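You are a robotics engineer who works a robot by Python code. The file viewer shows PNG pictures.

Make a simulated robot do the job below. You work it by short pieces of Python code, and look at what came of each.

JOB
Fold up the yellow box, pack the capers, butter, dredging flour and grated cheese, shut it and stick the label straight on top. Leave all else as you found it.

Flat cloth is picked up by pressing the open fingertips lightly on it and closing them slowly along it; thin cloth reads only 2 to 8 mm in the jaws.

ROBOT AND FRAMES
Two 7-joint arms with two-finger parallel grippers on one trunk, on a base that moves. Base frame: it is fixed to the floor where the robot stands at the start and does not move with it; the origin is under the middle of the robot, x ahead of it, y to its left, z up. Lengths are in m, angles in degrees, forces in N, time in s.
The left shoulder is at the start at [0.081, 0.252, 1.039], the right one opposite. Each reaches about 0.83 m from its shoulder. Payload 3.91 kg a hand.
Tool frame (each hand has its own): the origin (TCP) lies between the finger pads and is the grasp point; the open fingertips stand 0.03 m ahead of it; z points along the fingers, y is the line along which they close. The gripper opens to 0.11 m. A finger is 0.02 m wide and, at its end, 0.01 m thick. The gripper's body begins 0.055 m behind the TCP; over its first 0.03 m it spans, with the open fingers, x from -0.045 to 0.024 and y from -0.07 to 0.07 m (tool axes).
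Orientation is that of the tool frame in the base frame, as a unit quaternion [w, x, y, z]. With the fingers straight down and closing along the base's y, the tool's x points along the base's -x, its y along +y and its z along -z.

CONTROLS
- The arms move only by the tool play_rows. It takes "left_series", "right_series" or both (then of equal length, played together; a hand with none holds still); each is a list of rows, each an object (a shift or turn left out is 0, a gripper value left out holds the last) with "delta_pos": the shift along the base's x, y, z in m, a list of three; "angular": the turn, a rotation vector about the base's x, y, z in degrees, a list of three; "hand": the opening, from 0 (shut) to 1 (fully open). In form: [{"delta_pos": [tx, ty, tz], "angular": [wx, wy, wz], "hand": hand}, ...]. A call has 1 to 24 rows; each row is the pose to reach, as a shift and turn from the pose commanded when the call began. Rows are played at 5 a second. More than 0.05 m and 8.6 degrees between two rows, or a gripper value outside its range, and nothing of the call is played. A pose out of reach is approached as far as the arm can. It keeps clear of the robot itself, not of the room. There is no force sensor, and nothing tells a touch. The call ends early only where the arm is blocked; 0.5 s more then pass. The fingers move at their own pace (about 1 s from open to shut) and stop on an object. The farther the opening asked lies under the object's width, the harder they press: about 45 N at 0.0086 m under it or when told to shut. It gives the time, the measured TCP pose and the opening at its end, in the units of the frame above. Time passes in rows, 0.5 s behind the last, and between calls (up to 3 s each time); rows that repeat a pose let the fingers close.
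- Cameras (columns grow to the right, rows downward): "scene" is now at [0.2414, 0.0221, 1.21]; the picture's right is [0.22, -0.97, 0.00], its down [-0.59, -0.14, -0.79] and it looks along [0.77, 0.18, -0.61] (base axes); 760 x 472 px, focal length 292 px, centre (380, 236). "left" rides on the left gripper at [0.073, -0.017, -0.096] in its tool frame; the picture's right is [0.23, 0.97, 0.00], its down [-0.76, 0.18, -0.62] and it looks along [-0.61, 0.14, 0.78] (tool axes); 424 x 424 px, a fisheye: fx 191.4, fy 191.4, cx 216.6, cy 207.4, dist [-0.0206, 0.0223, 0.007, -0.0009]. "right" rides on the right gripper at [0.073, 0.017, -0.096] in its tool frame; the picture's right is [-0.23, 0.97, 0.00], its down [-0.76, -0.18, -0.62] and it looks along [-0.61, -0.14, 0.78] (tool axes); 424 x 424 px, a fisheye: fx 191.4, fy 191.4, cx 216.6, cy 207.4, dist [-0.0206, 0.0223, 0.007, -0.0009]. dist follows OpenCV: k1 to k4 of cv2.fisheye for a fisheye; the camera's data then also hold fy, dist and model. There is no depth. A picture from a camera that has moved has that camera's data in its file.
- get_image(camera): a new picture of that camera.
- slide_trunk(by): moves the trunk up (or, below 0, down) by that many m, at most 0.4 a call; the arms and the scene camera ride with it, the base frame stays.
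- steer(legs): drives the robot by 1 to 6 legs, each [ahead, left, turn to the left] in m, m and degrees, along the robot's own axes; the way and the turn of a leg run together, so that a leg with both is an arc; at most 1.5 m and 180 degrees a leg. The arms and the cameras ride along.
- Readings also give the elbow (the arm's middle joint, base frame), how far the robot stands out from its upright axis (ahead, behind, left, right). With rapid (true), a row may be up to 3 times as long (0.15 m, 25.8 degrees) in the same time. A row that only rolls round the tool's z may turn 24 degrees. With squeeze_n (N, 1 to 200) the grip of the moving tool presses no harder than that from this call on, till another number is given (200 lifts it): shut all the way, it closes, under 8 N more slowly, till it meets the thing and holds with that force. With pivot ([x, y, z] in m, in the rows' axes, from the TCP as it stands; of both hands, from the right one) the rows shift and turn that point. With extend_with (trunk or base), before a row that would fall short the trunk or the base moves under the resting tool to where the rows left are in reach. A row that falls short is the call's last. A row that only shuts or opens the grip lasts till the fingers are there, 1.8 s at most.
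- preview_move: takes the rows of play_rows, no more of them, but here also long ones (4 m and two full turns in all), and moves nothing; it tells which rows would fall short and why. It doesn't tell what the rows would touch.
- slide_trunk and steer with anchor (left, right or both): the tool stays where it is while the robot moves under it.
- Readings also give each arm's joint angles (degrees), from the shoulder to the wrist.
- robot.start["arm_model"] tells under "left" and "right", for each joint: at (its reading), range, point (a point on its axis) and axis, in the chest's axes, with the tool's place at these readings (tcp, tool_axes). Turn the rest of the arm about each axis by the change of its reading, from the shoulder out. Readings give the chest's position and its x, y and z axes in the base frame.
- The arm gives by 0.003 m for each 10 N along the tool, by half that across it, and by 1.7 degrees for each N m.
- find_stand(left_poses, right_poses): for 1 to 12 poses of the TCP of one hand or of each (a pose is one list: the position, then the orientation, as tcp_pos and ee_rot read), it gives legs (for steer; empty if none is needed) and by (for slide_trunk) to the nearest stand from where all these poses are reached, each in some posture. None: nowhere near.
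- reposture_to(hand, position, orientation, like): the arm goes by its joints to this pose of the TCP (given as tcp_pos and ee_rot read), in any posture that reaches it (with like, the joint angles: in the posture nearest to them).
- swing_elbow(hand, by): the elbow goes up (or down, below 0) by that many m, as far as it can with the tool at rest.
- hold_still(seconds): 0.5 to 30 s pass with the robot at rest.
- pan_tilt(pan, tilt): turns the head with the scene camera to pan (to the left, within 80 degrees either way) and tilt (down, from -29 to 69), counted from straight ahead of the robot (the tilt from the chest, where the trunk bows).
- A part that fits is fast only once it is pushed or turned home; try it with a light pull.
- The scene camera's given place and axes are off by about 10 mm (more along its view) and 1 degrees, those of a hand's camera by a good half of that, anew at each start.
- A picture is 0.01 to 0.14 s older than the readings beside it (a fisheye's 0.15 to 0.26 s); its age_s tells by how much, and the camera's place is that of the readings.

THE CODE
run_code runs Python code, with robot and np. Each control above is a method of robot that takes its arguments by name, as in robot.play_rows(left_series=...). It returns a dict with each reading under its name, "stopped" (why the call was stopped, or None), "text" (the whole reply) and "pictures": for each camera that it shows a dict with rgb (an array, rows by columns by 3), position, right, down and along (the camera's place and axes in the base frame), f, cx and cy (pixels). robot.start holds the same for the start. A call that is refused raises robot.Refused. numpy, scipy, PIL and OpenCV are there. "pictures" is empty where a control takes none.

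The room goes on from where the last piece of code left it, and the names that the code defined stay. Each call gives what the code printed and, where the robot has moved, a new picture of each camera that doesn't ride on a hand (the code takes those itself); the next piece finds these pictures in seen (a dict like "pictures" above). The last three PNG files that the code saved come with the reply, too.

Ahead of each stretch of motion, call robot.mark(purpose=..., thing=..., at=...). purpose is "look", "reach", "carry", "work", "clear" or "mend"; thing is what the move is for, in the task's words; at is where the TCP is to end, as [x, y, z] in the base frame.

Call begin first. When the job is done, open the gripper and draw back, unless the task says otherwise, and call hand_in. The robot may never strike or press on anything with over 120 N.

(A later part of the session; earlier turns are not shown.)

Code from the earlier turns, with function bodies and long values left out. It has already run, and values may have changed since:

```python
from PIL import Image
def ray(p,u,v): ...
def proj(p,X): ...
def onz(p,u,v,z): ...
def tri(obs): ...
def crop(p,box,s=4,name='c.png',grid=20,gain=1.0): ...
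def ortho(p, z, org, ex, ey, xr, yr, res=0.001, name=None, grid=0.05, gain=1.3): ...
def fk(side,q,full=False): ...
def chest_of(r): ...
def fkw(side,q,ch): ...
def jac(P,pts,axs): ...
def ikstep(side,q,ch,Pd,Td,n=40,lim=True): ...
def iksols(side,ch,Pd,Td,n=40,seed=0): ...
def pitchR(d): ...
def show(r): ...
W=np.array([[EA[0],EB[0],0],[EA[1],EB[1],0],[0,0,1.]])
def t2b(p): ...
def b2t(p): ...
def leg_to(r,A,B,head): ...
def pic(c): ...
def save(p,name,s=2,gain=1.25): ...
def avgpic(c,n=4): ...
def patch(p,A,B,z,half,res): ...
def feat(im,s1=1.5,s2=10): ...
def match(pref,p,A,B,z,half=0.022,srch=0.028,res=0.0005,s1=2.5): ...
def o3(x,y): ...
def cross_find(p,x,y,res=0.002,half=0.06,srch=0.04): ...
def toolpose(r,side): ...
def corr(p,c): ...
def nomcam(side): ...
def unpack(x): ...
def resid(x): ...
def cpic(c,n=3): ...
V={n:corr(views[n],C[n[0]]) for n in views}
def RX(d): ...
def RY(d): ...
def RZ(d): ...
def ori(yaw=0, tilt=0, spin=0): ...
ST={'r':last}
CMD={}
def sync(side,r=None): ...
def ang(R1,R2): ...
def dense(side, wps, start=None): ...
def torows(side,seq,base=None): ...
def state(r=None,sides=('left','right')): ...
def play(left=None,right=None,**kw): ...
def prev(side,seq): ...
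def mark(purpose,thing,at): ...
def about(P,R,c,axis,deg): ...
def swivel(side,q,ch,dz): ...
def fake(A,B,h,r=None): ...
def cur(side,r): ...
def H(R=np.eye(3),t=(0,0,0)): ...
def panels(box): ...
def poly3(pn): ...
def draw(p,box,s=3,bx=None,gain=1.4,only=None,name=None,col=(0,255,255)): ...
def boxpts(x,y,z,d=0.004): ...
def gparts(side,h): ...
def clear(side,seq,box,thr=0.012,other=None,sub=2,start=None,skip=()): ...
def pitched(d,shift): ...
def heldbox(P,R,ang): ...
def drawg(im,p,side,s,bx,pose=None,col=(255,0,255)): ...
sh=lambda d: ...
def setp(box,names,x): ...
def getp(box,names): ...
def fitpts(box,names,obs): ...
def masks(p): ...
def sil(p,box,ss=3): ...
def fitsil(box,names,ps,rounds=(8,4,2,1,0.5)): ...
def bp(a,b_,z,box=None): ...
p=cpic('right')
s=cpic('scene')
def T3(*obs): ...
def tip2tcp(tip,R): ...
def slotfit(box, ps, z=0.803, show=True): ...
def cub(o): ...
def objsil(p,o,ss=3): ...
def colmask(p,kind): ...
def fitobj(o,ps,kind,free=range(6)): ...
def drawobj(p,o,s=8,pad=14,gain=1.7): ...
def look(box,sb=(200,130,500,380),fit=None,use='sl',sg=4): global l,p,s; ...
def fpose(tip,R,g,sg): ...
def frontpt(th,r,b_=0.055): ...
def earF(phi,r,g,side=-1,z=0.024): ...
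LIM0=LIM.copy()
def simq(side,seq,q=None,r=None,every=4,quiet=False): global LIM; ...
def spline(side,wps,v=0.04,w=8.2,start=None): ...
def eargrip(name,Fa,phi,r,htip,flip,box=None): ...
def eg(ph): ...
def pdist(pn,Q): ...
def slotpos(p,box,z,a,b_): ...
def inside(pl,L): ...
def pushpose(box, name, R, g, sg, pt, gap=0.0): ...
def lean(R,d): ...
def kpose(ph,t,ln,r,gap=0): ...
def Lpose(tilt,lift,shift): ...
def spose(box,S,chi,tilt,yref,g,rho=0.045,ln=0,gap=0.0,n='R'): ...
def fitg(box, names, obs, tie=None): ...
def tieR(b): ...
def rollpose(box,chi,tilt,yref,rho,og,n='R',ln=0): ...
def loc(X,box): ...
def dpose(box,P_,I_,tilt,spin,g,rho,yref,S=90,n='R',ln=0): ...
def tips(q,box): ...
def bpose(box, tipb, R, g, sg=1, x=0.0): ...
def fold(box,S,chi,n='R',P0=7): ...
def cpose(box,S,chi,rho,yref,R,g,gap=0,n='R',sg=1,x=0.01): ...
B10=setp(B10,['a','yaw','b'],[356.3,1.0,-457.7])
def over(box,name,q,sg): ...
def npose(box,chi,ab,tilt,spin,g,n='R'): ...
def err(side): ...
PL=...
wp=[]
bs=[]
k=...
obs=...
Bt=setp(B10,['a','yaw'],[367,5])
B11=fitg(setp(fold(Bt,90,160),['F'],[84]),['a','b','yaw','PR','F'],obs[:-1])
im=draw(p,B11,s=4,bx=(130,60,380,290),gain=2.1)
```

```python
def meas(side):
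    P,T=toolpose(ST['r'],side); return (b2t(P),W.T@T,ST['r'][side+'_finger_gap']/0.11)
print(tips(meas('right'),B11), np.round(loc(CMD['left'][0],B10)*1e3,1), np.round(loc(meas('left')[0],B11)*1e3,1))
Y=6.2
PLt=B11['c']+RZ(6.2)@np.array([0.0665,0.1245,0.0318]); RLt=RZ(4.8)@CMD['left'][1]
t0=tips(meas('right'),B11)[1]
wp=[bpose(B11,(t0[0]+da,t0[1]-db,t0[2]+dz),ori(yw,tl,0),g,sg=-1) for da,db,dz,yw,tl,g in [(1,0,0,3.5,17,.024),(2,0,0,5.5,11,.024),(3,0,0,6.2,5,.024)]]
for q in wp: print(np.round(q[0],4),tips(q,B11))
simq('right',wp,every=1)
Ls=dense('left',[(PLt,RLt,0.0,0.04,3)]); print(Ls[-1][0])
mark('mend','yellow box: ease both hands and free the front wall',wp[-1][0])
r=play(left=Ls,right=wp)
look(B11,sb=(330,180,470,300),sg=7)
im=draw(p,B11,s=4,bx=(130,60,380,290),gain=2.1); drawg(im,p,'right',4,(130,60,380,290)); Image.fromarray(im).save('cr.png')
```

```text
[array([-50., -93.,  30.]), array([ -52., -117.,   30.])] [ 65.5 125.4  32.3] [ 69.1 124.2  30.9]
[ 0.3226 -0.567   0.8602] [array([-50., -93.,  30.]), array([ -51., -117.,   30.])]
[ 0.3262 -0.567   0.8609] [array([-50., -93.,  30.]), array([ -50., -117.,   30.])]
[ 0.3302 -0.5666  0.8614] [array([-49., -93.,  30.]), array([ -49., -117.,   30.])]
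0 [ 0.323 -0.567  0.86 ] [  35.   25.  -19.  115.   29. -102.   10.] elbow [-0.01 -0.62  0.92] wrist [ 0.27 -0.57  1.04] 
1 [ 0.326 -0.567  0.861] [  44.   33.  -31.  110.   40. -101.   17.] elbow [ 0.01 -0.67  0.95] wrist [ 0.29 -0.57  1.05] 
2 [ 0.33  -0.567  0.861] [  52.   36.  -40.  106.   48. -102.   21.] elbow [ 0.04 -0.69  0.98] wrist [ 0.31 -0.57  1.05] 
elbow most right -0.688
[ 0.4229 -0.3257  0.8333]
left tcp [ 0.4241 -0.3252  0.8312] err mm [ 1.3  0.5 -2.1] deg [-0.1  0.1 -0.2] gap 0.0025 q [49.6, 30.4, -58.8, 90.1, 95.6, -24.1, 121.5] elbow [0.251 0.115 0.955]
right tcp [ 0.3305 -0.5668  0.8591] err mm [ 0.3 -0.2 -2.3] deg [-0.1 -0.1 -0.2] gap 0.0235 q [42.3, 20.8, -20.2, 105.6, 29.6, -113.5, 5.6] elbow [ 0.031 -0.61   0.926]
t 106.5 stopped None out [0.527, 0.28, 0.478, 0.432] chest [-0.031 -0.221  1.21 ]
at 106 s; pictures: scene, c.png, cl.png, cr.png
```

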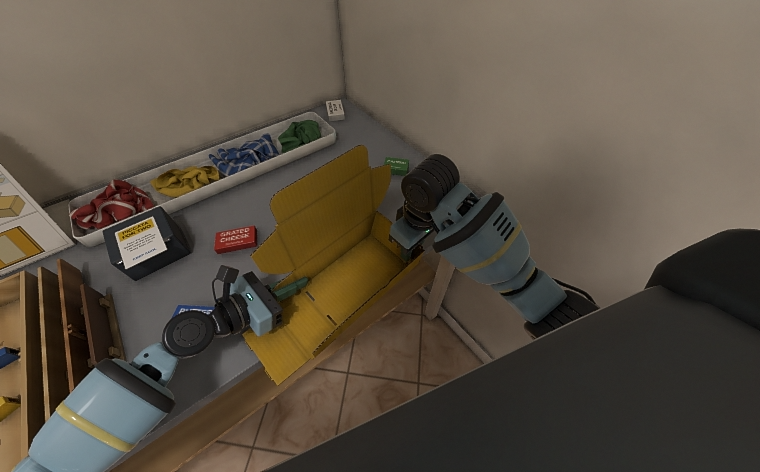

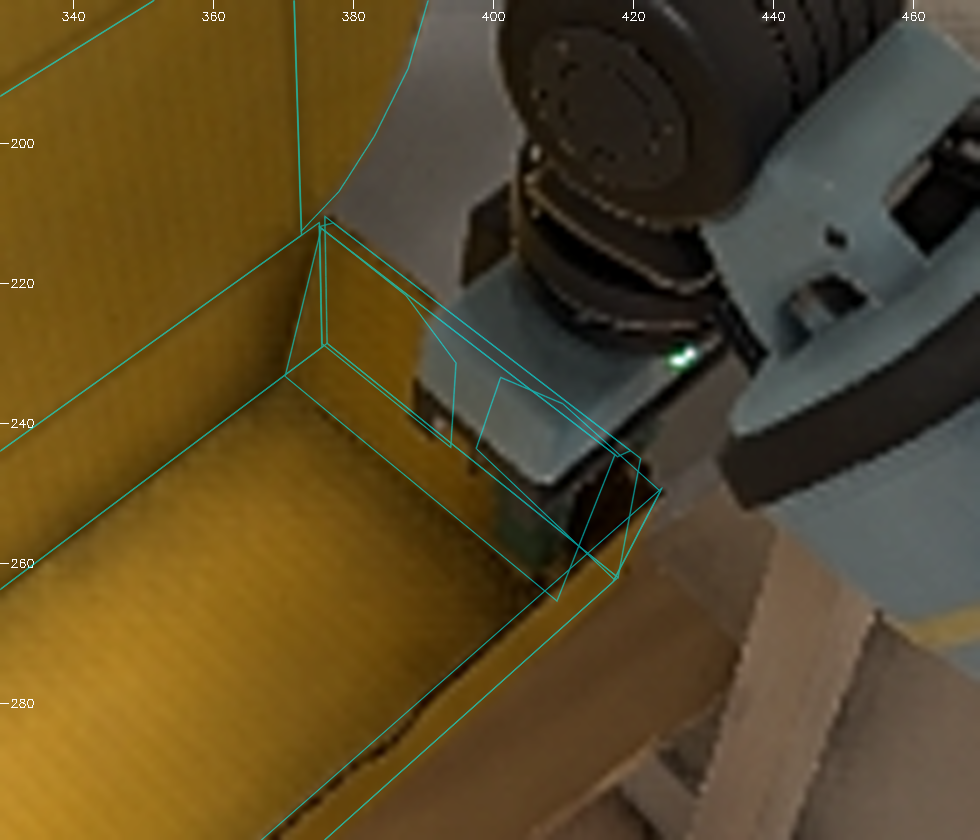

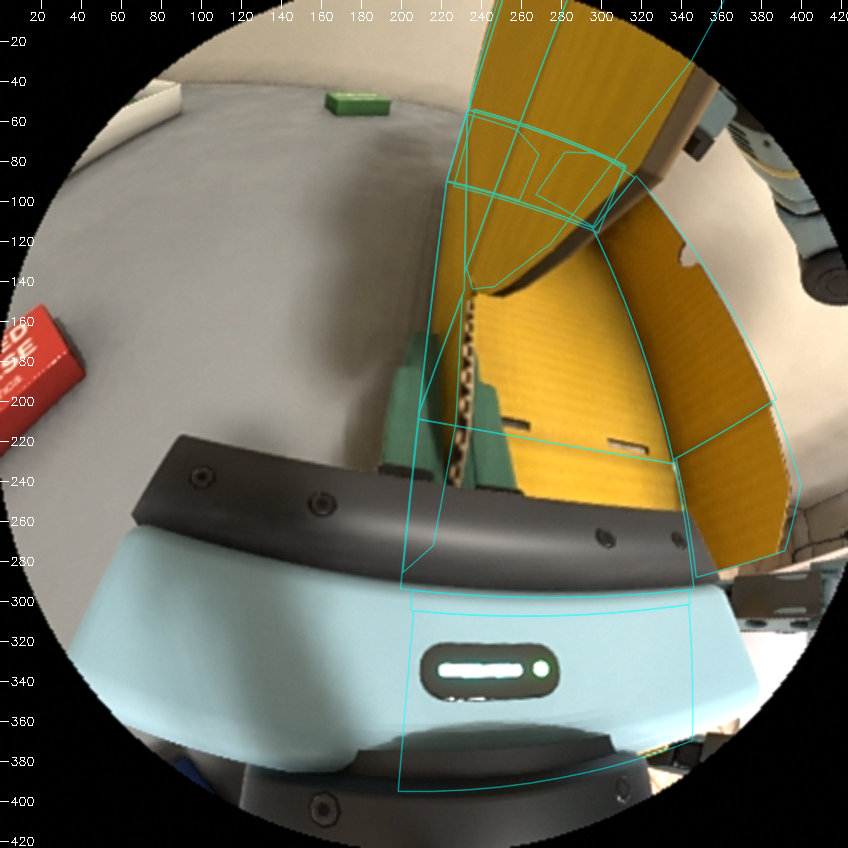

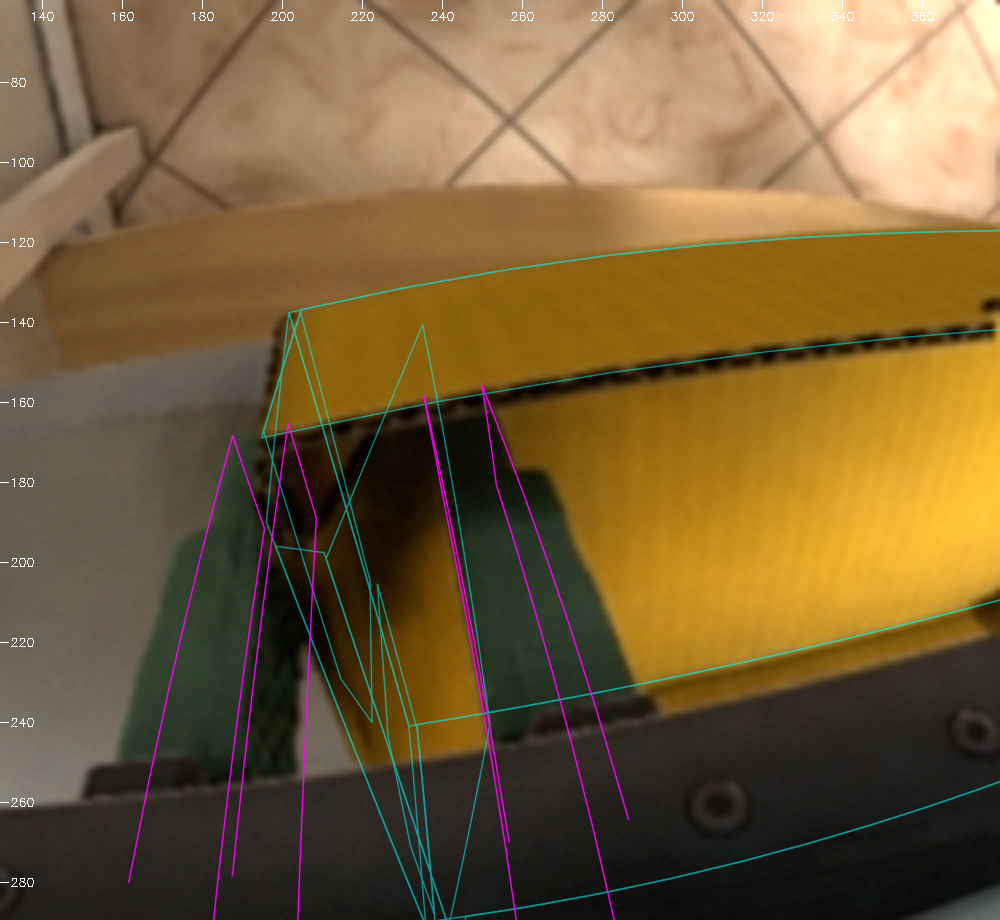

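```python
Rq=ori(6.2,5,0)
def cen(box,abz,R,h): 
    X=box['c']+RZ(box['yaw'])@(np.array(abz)*1e-3); return (X-R[:,2]*0.03,R,h)
wp=[cen(B11,(-49,b_,z),Rq,g/0.11) for b_,z,g in [(-107.5,30,.019),(-110,29.5,.014),(-112,29,.009),(-112.3,29,.003),(-112.3,29,0)]]
mark('work','yellow box: press the right inner wall against the ears',wp[-1][0])
r=play(right=wp,squeeze_n=20); state(); print(r['text'][:600])
B12=setp(B11,['PR','IR'],[55,125])
look(B12,sb=(330,180,470,300),sg=7)
crop(s,(355,195,445,285),s=10,name='c.png',gain=2.2)
crop(p,(150,110,300,260),s=7,name='cr.png',gain=2.8)
```

```text
right tcp [ 0.3313 -0.5748  0.8585] err mm [ 0.3 -0.9 -1.9] deg [-0.  -0.   0.2] gap 0.009 q [44.3, 25.7, -24.5, 104.5, 35.3, -110.1, 9.1] elbow [ 0.033 -0.634  0.94 ]
t 108.6 stopped None out [0.528, 0.28, 0.478, 0.46] chest [-0.031 -0.22   1.21 ]
left tcp [ 0.4244 -0.3253  0.8314] err mm [ 1.5  0.4 -1.9] deg [-0.1 -0.   0. ] gap 0.0025 q [49.7, 30.3, -59.0, 90.0, 95.2, -24.1, 121.8] elbow [0.255 0.115 0.953]
right tcp [ 0.3313 -0.5748  0.8585] err mm [ 0.3 -0.9 -1.9] deg [-0.  -0.   0.2] gap 0.009 q [44.3, 25.7, -24.5, 104.5, 35.3, -110.1, 9.1] elbow [ 0.033 -0.634  0.94 ]
t 108.6 stopped None out [0.528, 0.28, 0.478, 0.46] chest [-0.031 -0.22   1.21 ]
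t: 108.6
left_tcp_pos: [0.5247, 0.1032, 0.8314]
left_ee_rot: [0.174, 0.78, -0.248, 0.547]
left_finger_gap: 0.0025
left_joint angles: [49.7, 30.3, -59.0, 90.0, 95.2, -24.1, 121.8]
left_elbow: [0.083, 0.2673, 0.9531]
right_tcp_pos: [0.6502, -0.1316, 0.8585]
right_ee_rot: [0.039, -0.461, 0.886, 0.02]
right_finger_gap: 0.009
right_joint angles: [44.3, 25.7, -24.5, 104.5, 35.3, -110.1, 9.1]
right_elbow: [0.4973, -0.3939, 0.9395]
right joints allow a turn about the tool's z of: [170.0, -200.0]
trunk travel left (down, up): [-0.46, 0.055]
robot x, y, heading: [0.1239, -0.1823, 33.2]
stands out: [0.52
at 109 s; pictures: scene, cl.png, c.png, cr.png
```

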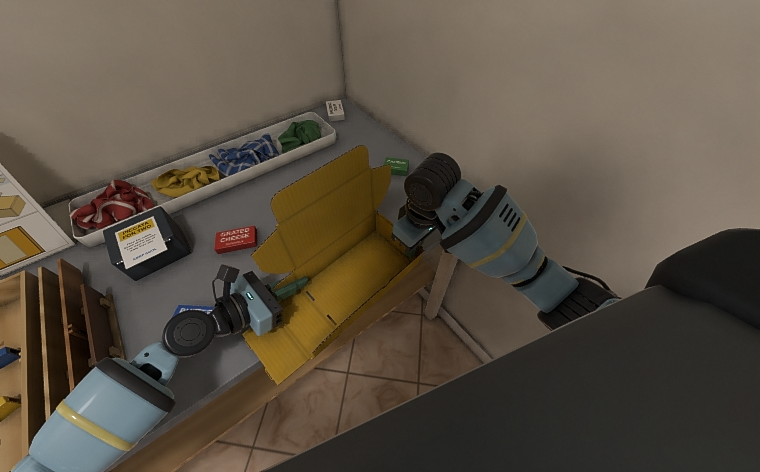

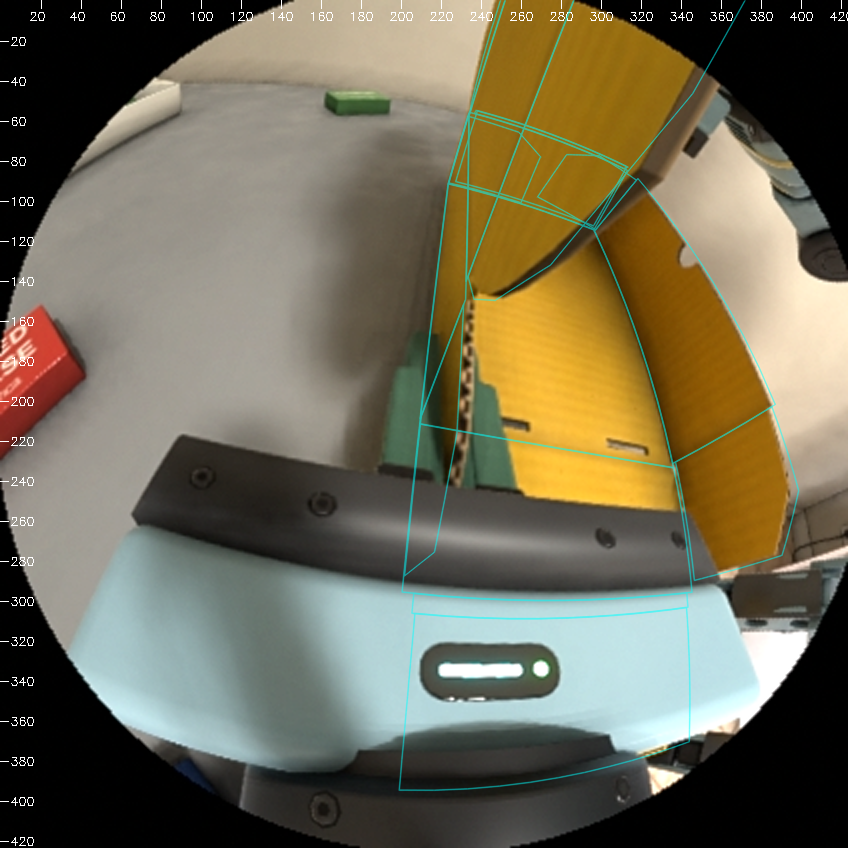

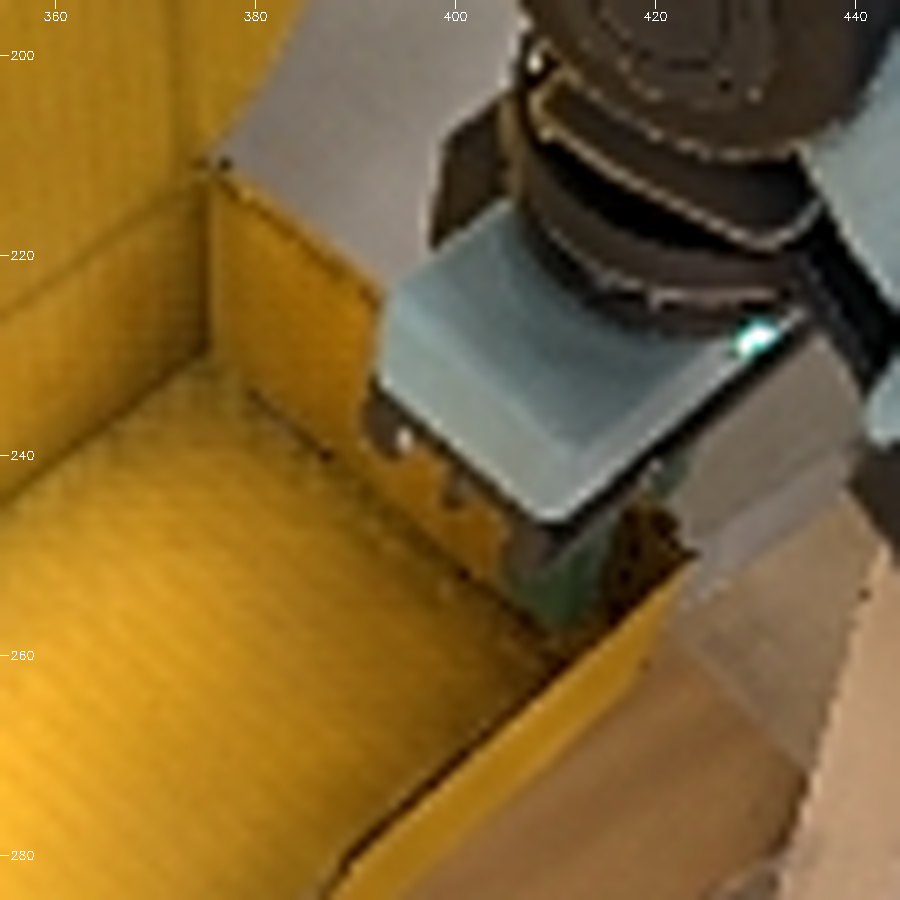

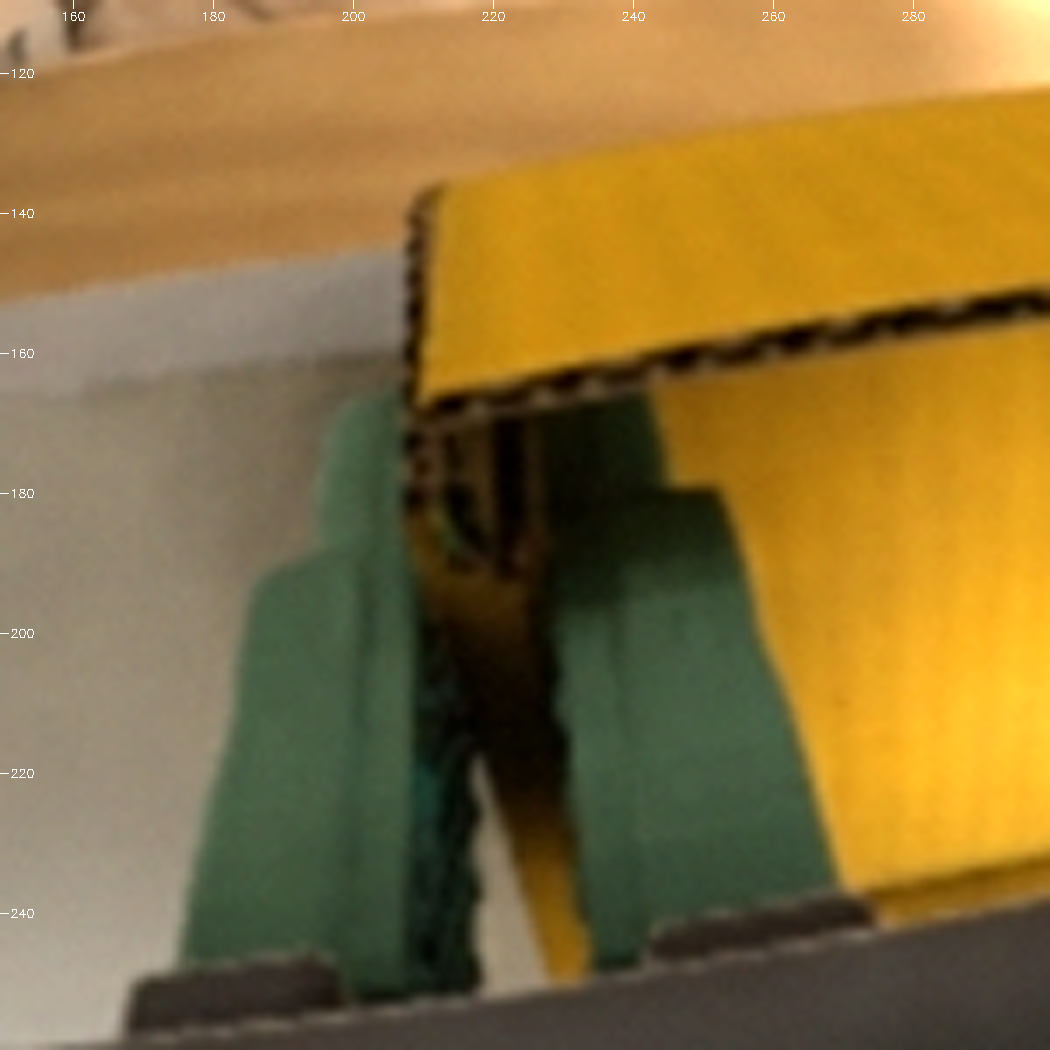

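```python
V['sq_r']=p; V['sq_s']=s
wp=[cen(B11,(-49,-112.6,z),Rq,0) for z in (26,23,20,18)]
mark('work','yellow box: press the right inner wall down',wp[-1][0])
r=play(right=wp); state()
s=cpic('scene'); p=cpic('right')
crop(s,(355,195,445,285),s=10,name='c.png',gain=2.2)
crop(p,(150,110,300,260),s=7,name='cr.png',gain=2.8)
```

```text
right tcp [ 0.3307 -0.5742  0.8581] err mm [-0.2  0.   8.7] deg [-0.3 -0.4  0.3] gap 0.0085 q [47.4, 31.0, -31.2, 104.4, 41.0, -105.7, 14.2] elbow [ 0.034 -0.659  0.963]
t 110.2 stopped None out [0.526, 0.28, 0.478, 0.488] chest [-0.033 -0.218  1.21 ]
left tcp [ 0.4232 -0.326   0.8325] err mm [ 0.4 -0.3 -0.8] deg [-0.  -0.1 -0. ] gap 0.0025 q [49.7, 30.4, -59.3, 90.1, 94.6, -23.7, 122.4] elbow [0.255 0.115 0.953]
right tcp [ 0.3307 -0.5742  0.8581] err mm [-0.2  0.   8.7] deg [-0.3 -0.4  0.3] gap 0.0085 q [47.4, 31.0, -31.2, 104.4, 41.0, -105.7, 14.2] elbow [ 0.034 -0.659  0.963]
t 110.2 stopped None out [0.526, 0.28, 0.478, 0.488] chest [-0.033 -0.218  1.21 ]
at 110 s; pictures: scene, c.png, cr.png
```

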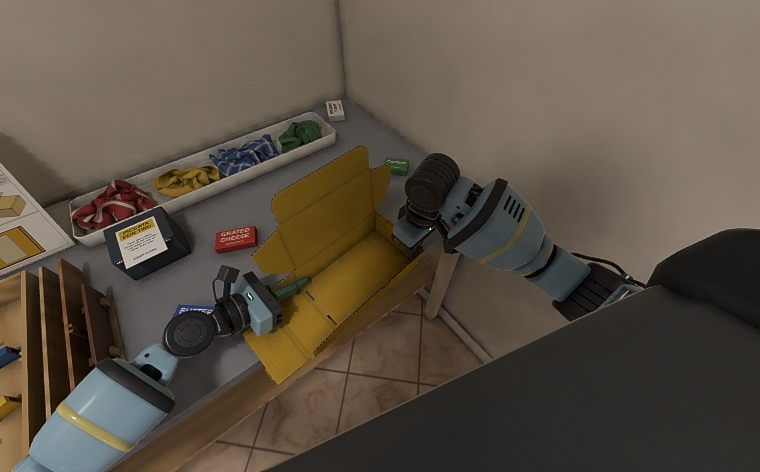

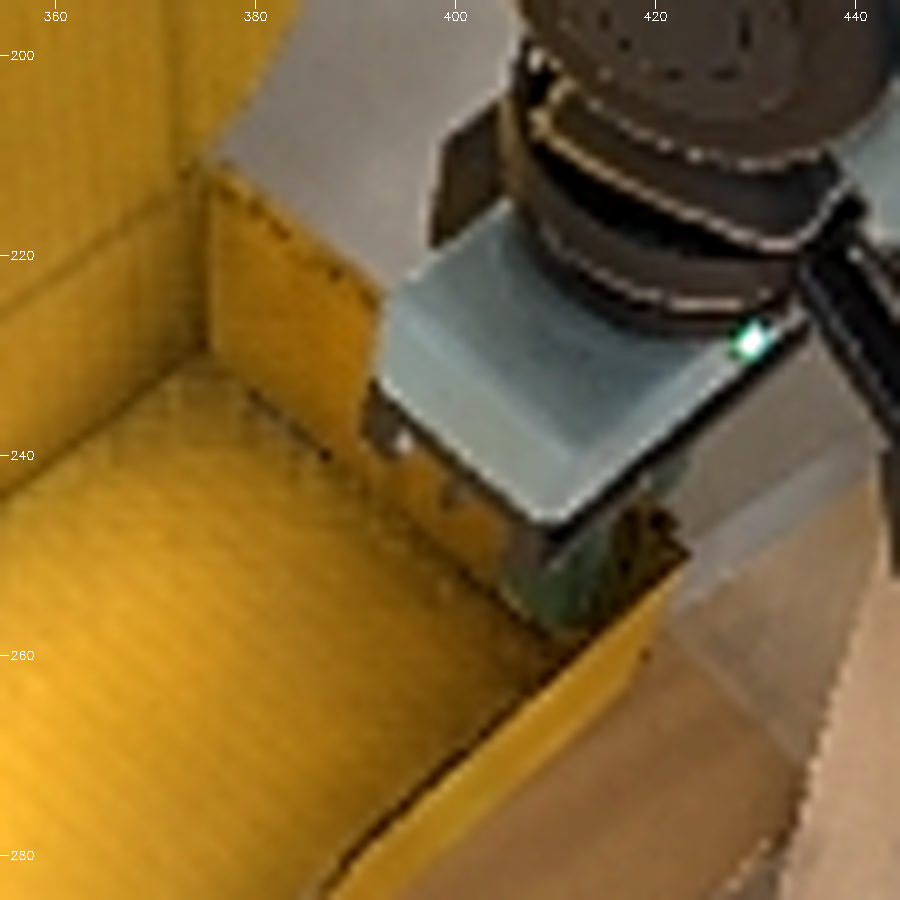

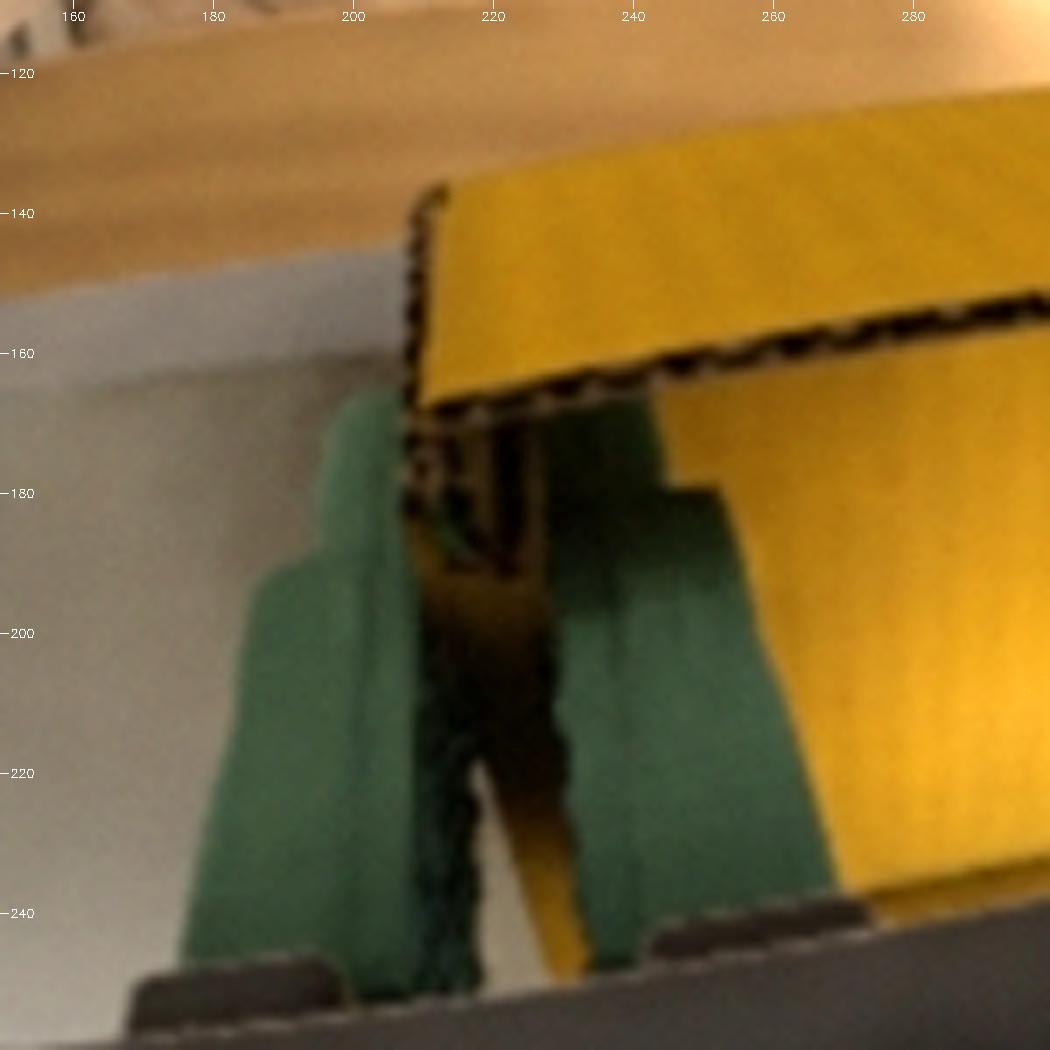

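```python
wp=[cen(B11,(-49,-112.6,24),Rq,0),cen(B11,(-49,-112.6,28),Rq,0.0),cen(B11,(-49,-111,28.5),Rq,0.013/0.11),cen(B11,(-49,-110,28.5),Rq,0.017/0.11)]
mark('work','yellow box: check that the right tabs hold',wp[-1][0])
r=play(right=wp); state()
s=cpic('scene'); p=cpic('right')
crop(s,(355,195,445,285),s=10,name='c.png',gain=2.2)
crop(p,(150,110,300,260),s=7,name='cr.png',gain=2.8)
```

```text
right tcp [ 0.3321 -0.5722  0.8593] err mm [ 1.4 -0.6 -0.6] deg [-0.2 -0.1  0. ] gap 0.0168 q [48.5, 32.0, -32.9, 104.9, 42.7, -105.6, 16.0] elbow [ 0.036 -0.669  0.964]
t 111.2 stopped None out [0.528, 0.28, 0.478, 0.493] chest [-0.032 -0.218  1.211]
left tcp [ 0.424  -0.3261  0.8333] err mm [ 1.1 -0.4  0. ] deg [-0.2  0.2 -0. ] gap 0.0025 q [49.8, 30.5, -59.2, 90.2, 94.8, -23.8, 122.6] elbow [0.254 0.115 0.953]
right tcp [ 0.3321 -0.5722  0.8593] err mm [ 1.4 -0.6 -0.6] deg [-0.2 -0.1  0. ] gap 0.0168 q [48.5, 32.0, -32.9, 104.9, 42.7, -105.6, 16.0] elbow [ 0.036 -0.669  0.964]
t 111.2 stopped None out [0.528, 0.28, 0.478, 0.493] chest [-0.032 -0.218  1.211]
at 111 s; pictures: scene, c.png, cr.png
```

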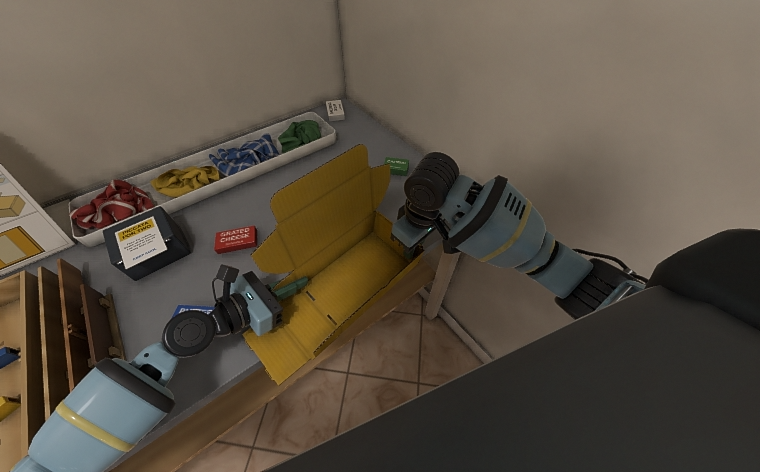

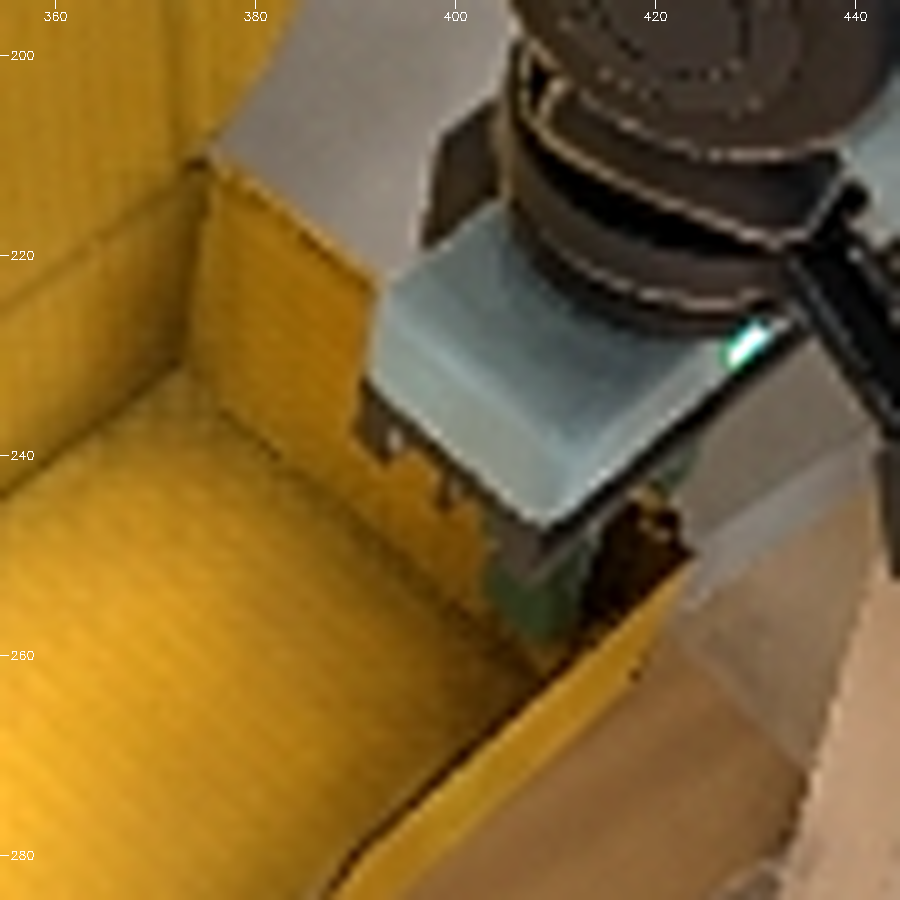

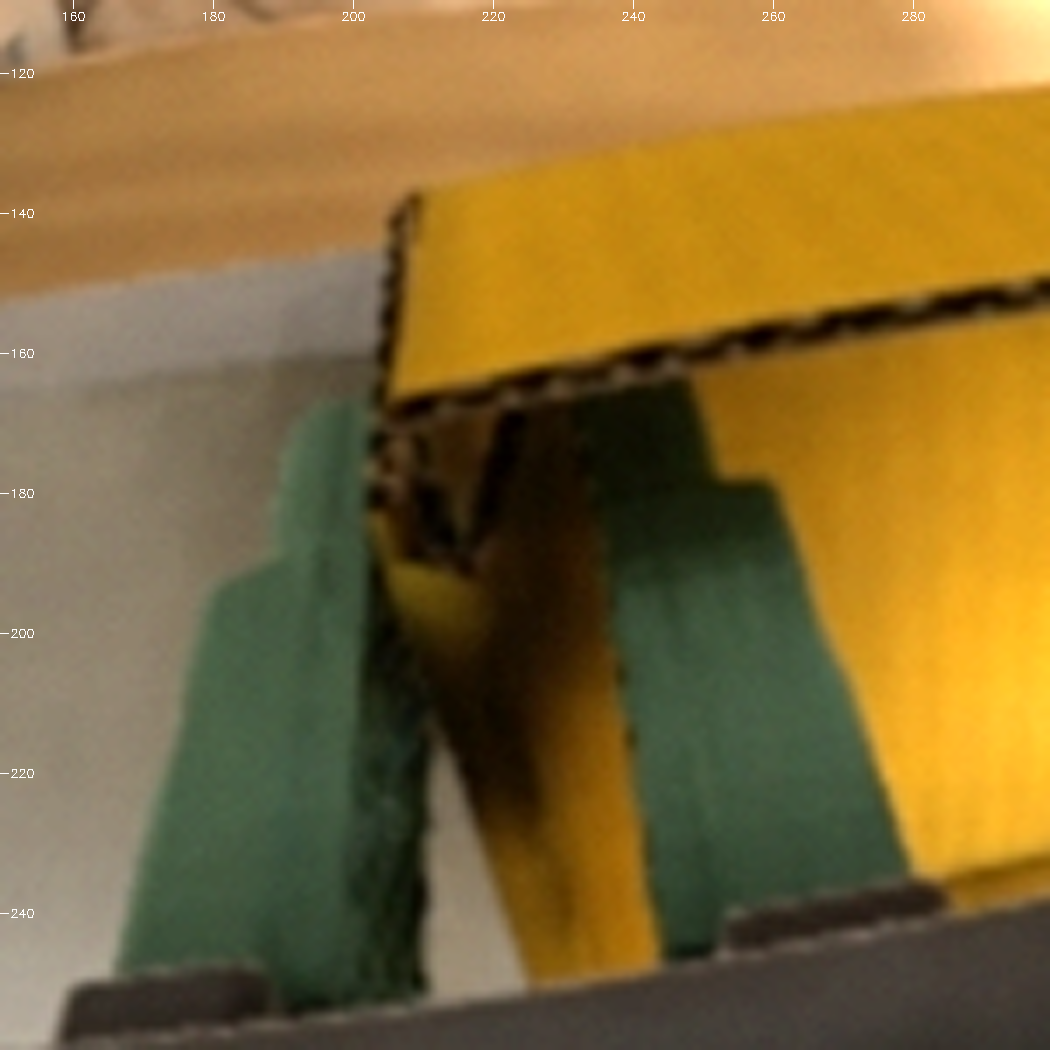

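```python
B12=setp(B11,['PR','IR','F','K'],[52,128,82,90]); Y=6.2
def epose(box,name,phi,R,g,sg,r,h,cy,cx=0.008,gap=0):
    # the tip corner (cx, cy from the pad) of finger sg is set on the ear's outer face at r from the hinge, h high
    b=setp(box,[name],[phi]); M,pl=panels(b)[name]; ys=np.sign(pl[1][1])
    X=M[:3,:3]@np.array([r,ys*h,-0.0015])+M[:3,3]; q=(X-R@np.array([cx,sg*(g/2+cy),0.03]),R,g/0.11)
    o=over(b,name,q,sg)
    return (q[0]-M[:3,2]*((o if o>-0.5 else 0)+gap),R,g/0.11),b
RE=ori(Y-90,63,180); print(np.round(RE,2))
wk=[];bk=[]
wk.append((CMD['left'][0],CMD['left'][1],0.02/0.11)); bk.append(B12)
wk.append((B12['c']+RZ(Y)@np.array([.0655,.155,.040]),ori(Y-90,67,180),0.028/0.11)); bk.append(B12)
for phi in (0,20,45,70,90,108,125,139):
    q,b=epose(B12,'KL',phi,RE,0.028,-1,0.049 if phi<=90 else 0.039,0.038,0 if phi<=90 else 0.01,gap=0.002 if phi==0 else 0); wk.append(q); bk.append(b)
for q in wk: print(np.round(q[0],4),tips(q,B12))
clear('left',wk,bk,thr=0.008,sub=2,other=CMD['right']); simq('left',wk,every=1)
```

```text
[[ 0.05 -0.99  0.1 ]
 [-0.45 -0.11 -0.89]
 [ 0.89 -0.   -0.45]]
[ 0.4229 -0.3257  0.8333] [array([56., 96., 22.]), array([76., 96., 22.])]
[ 0.4186 -0.2955  0.8415] [array([ 51., 127.,  28.]), array([ 79., 127.,  28.])]
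[ 0.4067 -0.2592  0.846 ] [array([ 44., 166.,  31.]), array([ 72., 166.,  31.])]
[ 0.3882 -0.2637  0.846 ] [array([ 25., 163.,  31.]), array([ 53., 163.,  31.])]
[ 0.3712 -0.2764  0.846 ] [array([  6., 152.,  31.]), array([ 34., 152.,  31.])]
[ 0.3612 -0.2952  0.846 ] [array([ -6., 135.,  31.]), array([ 22., 135.,  31.])]
[ 0.3596 -0.3121  0.846 ] [array([ -9., 118.,  31.]), array([ 19., 118.,  31.])]
[ 0.3623 -0.324   0.846 ] [array([ -8., 106.,  31.]), array([ 20., 106.,  31.])]
[ 0.3682 -0.334   0.846 ] [array([-3., 95., 31.]), array([25., 95., 31.])]
[ 0.375  -0.3406  0.846 ] [array([ 3., 88., 31.]), array([31., 88., 31.])]
0 [ 0.423 -0.326  0.833] body:KL 1 body:PL 7 body:IL 7 f+:K 5 f+:KL 5 f-:K 2 f-:KL 2
2 [ 0.407 -0.259  0.846] f-:KL 2
3 [ 0.388 -0.264  0.846] f-:KL -0
4 [ 0.371 -0.276  0.846] f+:KL 6 f-:KL -1
5 [ 0.361 -0.295  0.846] f+:KL 8 f-:KL -1
6 [ 0.36  -0.312  0.846] f-:KL -1
7 [ 0.362 -0.324  0.846] f-:KL -1
8 [ 0.368 -0.334  0.846] f-:KL -1
9 [ 0.375 -0.341  0.846] f-:KL -1
0 [ 0.423 -0.326  0.833] [ 50.  30. -59.  90.  95. -24. 123.] elbow [0.25 0.12 0.95] wrist [ 0.4  -0.15  0.9 ] 
1 [ 0.419 -0.295  0.842] [ 51.  37. -61.  96.  90. -24. 131.] elbow [0.26 0.15 0.97] wrist [ 0.4  -0.12  0.92] 
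2 [ 0.407 -0.259  0.846] [ 51.  44. -63. 103.  84. -25. 140.] elbow [0.25 0.18 0.99] wrist [ 0.39 -0.09  0.93] 
3 [ 0.388 -0.264  0.846] [ 50.  44. -64. 106.  77. -23. 146.] elbow [0.25 0.18 0.99] wrist [ 0.37 -0.1   0.93] 
4 [ 0.371 -0.276  0.846] [ 49.  42. -64. 108.  68. -24. 154.] elbow [0.25 0.18 0.98] wrist [ 0.35 -0.11  0.93] 
5 [ 0.361 -0.295  0.846] [ 47.  39. -63. 108.  62. -26. 159.] elbow [0.24 0.16 0.97] wrist [ 0.34 -0.13  0.93] 
6 [ 0.36  -0.312  0.846] [ 47.  36. -63. 107.  59. -27. 160.] elbow [0.24 0.15 0.96] wrist [ 0.34 -0.14  0.93] 
7 [ 0.362 -0.324  0.846] [ 48.  34. -63. 106.  58. -28. 161.] elbow [0.25 0.14 0.96] wrist [ 0.34 -0.16  0.93] 
8 [ 0.368 -0.334  0.846] [ 49.  32. -63. 104.  58. -28. 161.] elbow [0.25 0.13 0.96] wrist [ 0.35 -0.17  0.93] 
9 [ 0.375 -0.341  0.846] [ 50.  31. -63. 102.  60. -28. 160.] elbow [0.25 0.12 0.96] wrist [ 0.36 -0.17  0.93]
at 111 s; pictures: none, as the robot has not moved
```

```python
print(LIM0)
wk=[(CMD['left'][0],CMD['left'][1],0.018/0.11),(B12['c']+RZ(Y)@np.array([.0640,.158,.040]),ori(Y-90,67,180),0.028/0.11)]
for phi,g in ((0,.031),(20,.034),(45,.034),(70,.034),(90,.032),(108,.03),(125,.028),(139,.026)):
    q,b=epose(B12,'KL',phi,RE,g,-1,0.048 if phi<=90 else 0.038,0.038,0 if phi<=90 else 0.01,gap=0.002 if phi==0 else 0); wk.append(q)
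Rw=[cen(B12,(-49,-111.5,28),Rq,0.010/0.11),cen(B12,(-49,-112.6,27),Rq,0.0)]
mark('work','yellow box: clamp the right fold',Rw[-1][0])
r=play(right=Rw,squeeze_n=200)
mark('work','yellow box: fold the back left ear',wk[-1][0])
r=play(left=wk[:7]); print(err('right'))
k=6
if np.linalg.norm(err('left'))<4: r=play(left=wk[7:]); k=9
state()
look(setp(B12,['KL'],[139 if k==9 else 90]),sb=(220,130,480,390),sg=4)
```

```text
[[ -66.  170.]
 [ -23.  147.]
 [-147.  147.]
 [   2.  144.]
 [-164.  164.]
 [-115.  115.]
 [-172.  172.]]
right tcp [ 0.3313 -0.5742  0.8596] err mm [ 0.3 -0.   1.2] deg [-0.1  0.   0.2] gap 0.008 q [48.5, 32.2, -32.8, 104.7, 42.8, -105.4, 15.7] elbow [ 0.031 -0.667  0.964]
t 111.6 stopped None out [0.527, 0.28, 0.479, 0.494] chest [-0.032 -0.218  1.211]
left tcp [ 0.3607 -0.3128  0.8457] err mm [ 2.1 -0.6 -0.3] deg [0.3 0.1 0.3] gap 0.0324 q [43.6, 34.2, -57.4, 107.5, 58.9, -31.0, 157.4] elbow [0.229 0.142 0.948]
t 114.3 stopped None out [0.511, 0.28, 0.494, 0.494] chest [-0.032 -0.218  1.211]
[ 0.2826 -0.5896  0.9142]
left tcp [ 0.378  -0.3405  0.8458] err mm [ 1.5 -0.8 -0.2] deg [ 0.3  0.1 -0.5] gap 0.0262 q [47.3, 29.5, -58.2, 101.6, 61.3, -32.0, 155.0] elbow [0.243 0.113 0.946]
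t 115.3 stopped None out [0.511, 0.28, 0.47, 0.494] chest [-0.032 -0.218  1.211]
left tcp [ 0.378  -0.3405  0.8458] err mm [ 1.5 -0.8 -0.2] deg [ 0.3  0.1 -0.5] gap 0.0262 q [47.3, 29.5, -58.2, 101.6, 61.3, -32.0, 155.0] elbow [0.243 0.113 0.946]
right tcp [ 0.331  -0.5737  0.8601] err mm [-0.   0.5  1.7] deg [-0.2  0.1 -0.3] gap 0.0078 q [48.5, 32.1, -32.7, 104.7, 42.6, -105.5, 16.2] elbow [ 0.031 -0.667  0.964]
t 115.3 stopped None out [0.511, 0.28, 0.47, 0.494] chest [-0.032 -0.218  1.211]
at 115 s; pictures: scene, c.png, cl.png, cr.png
```

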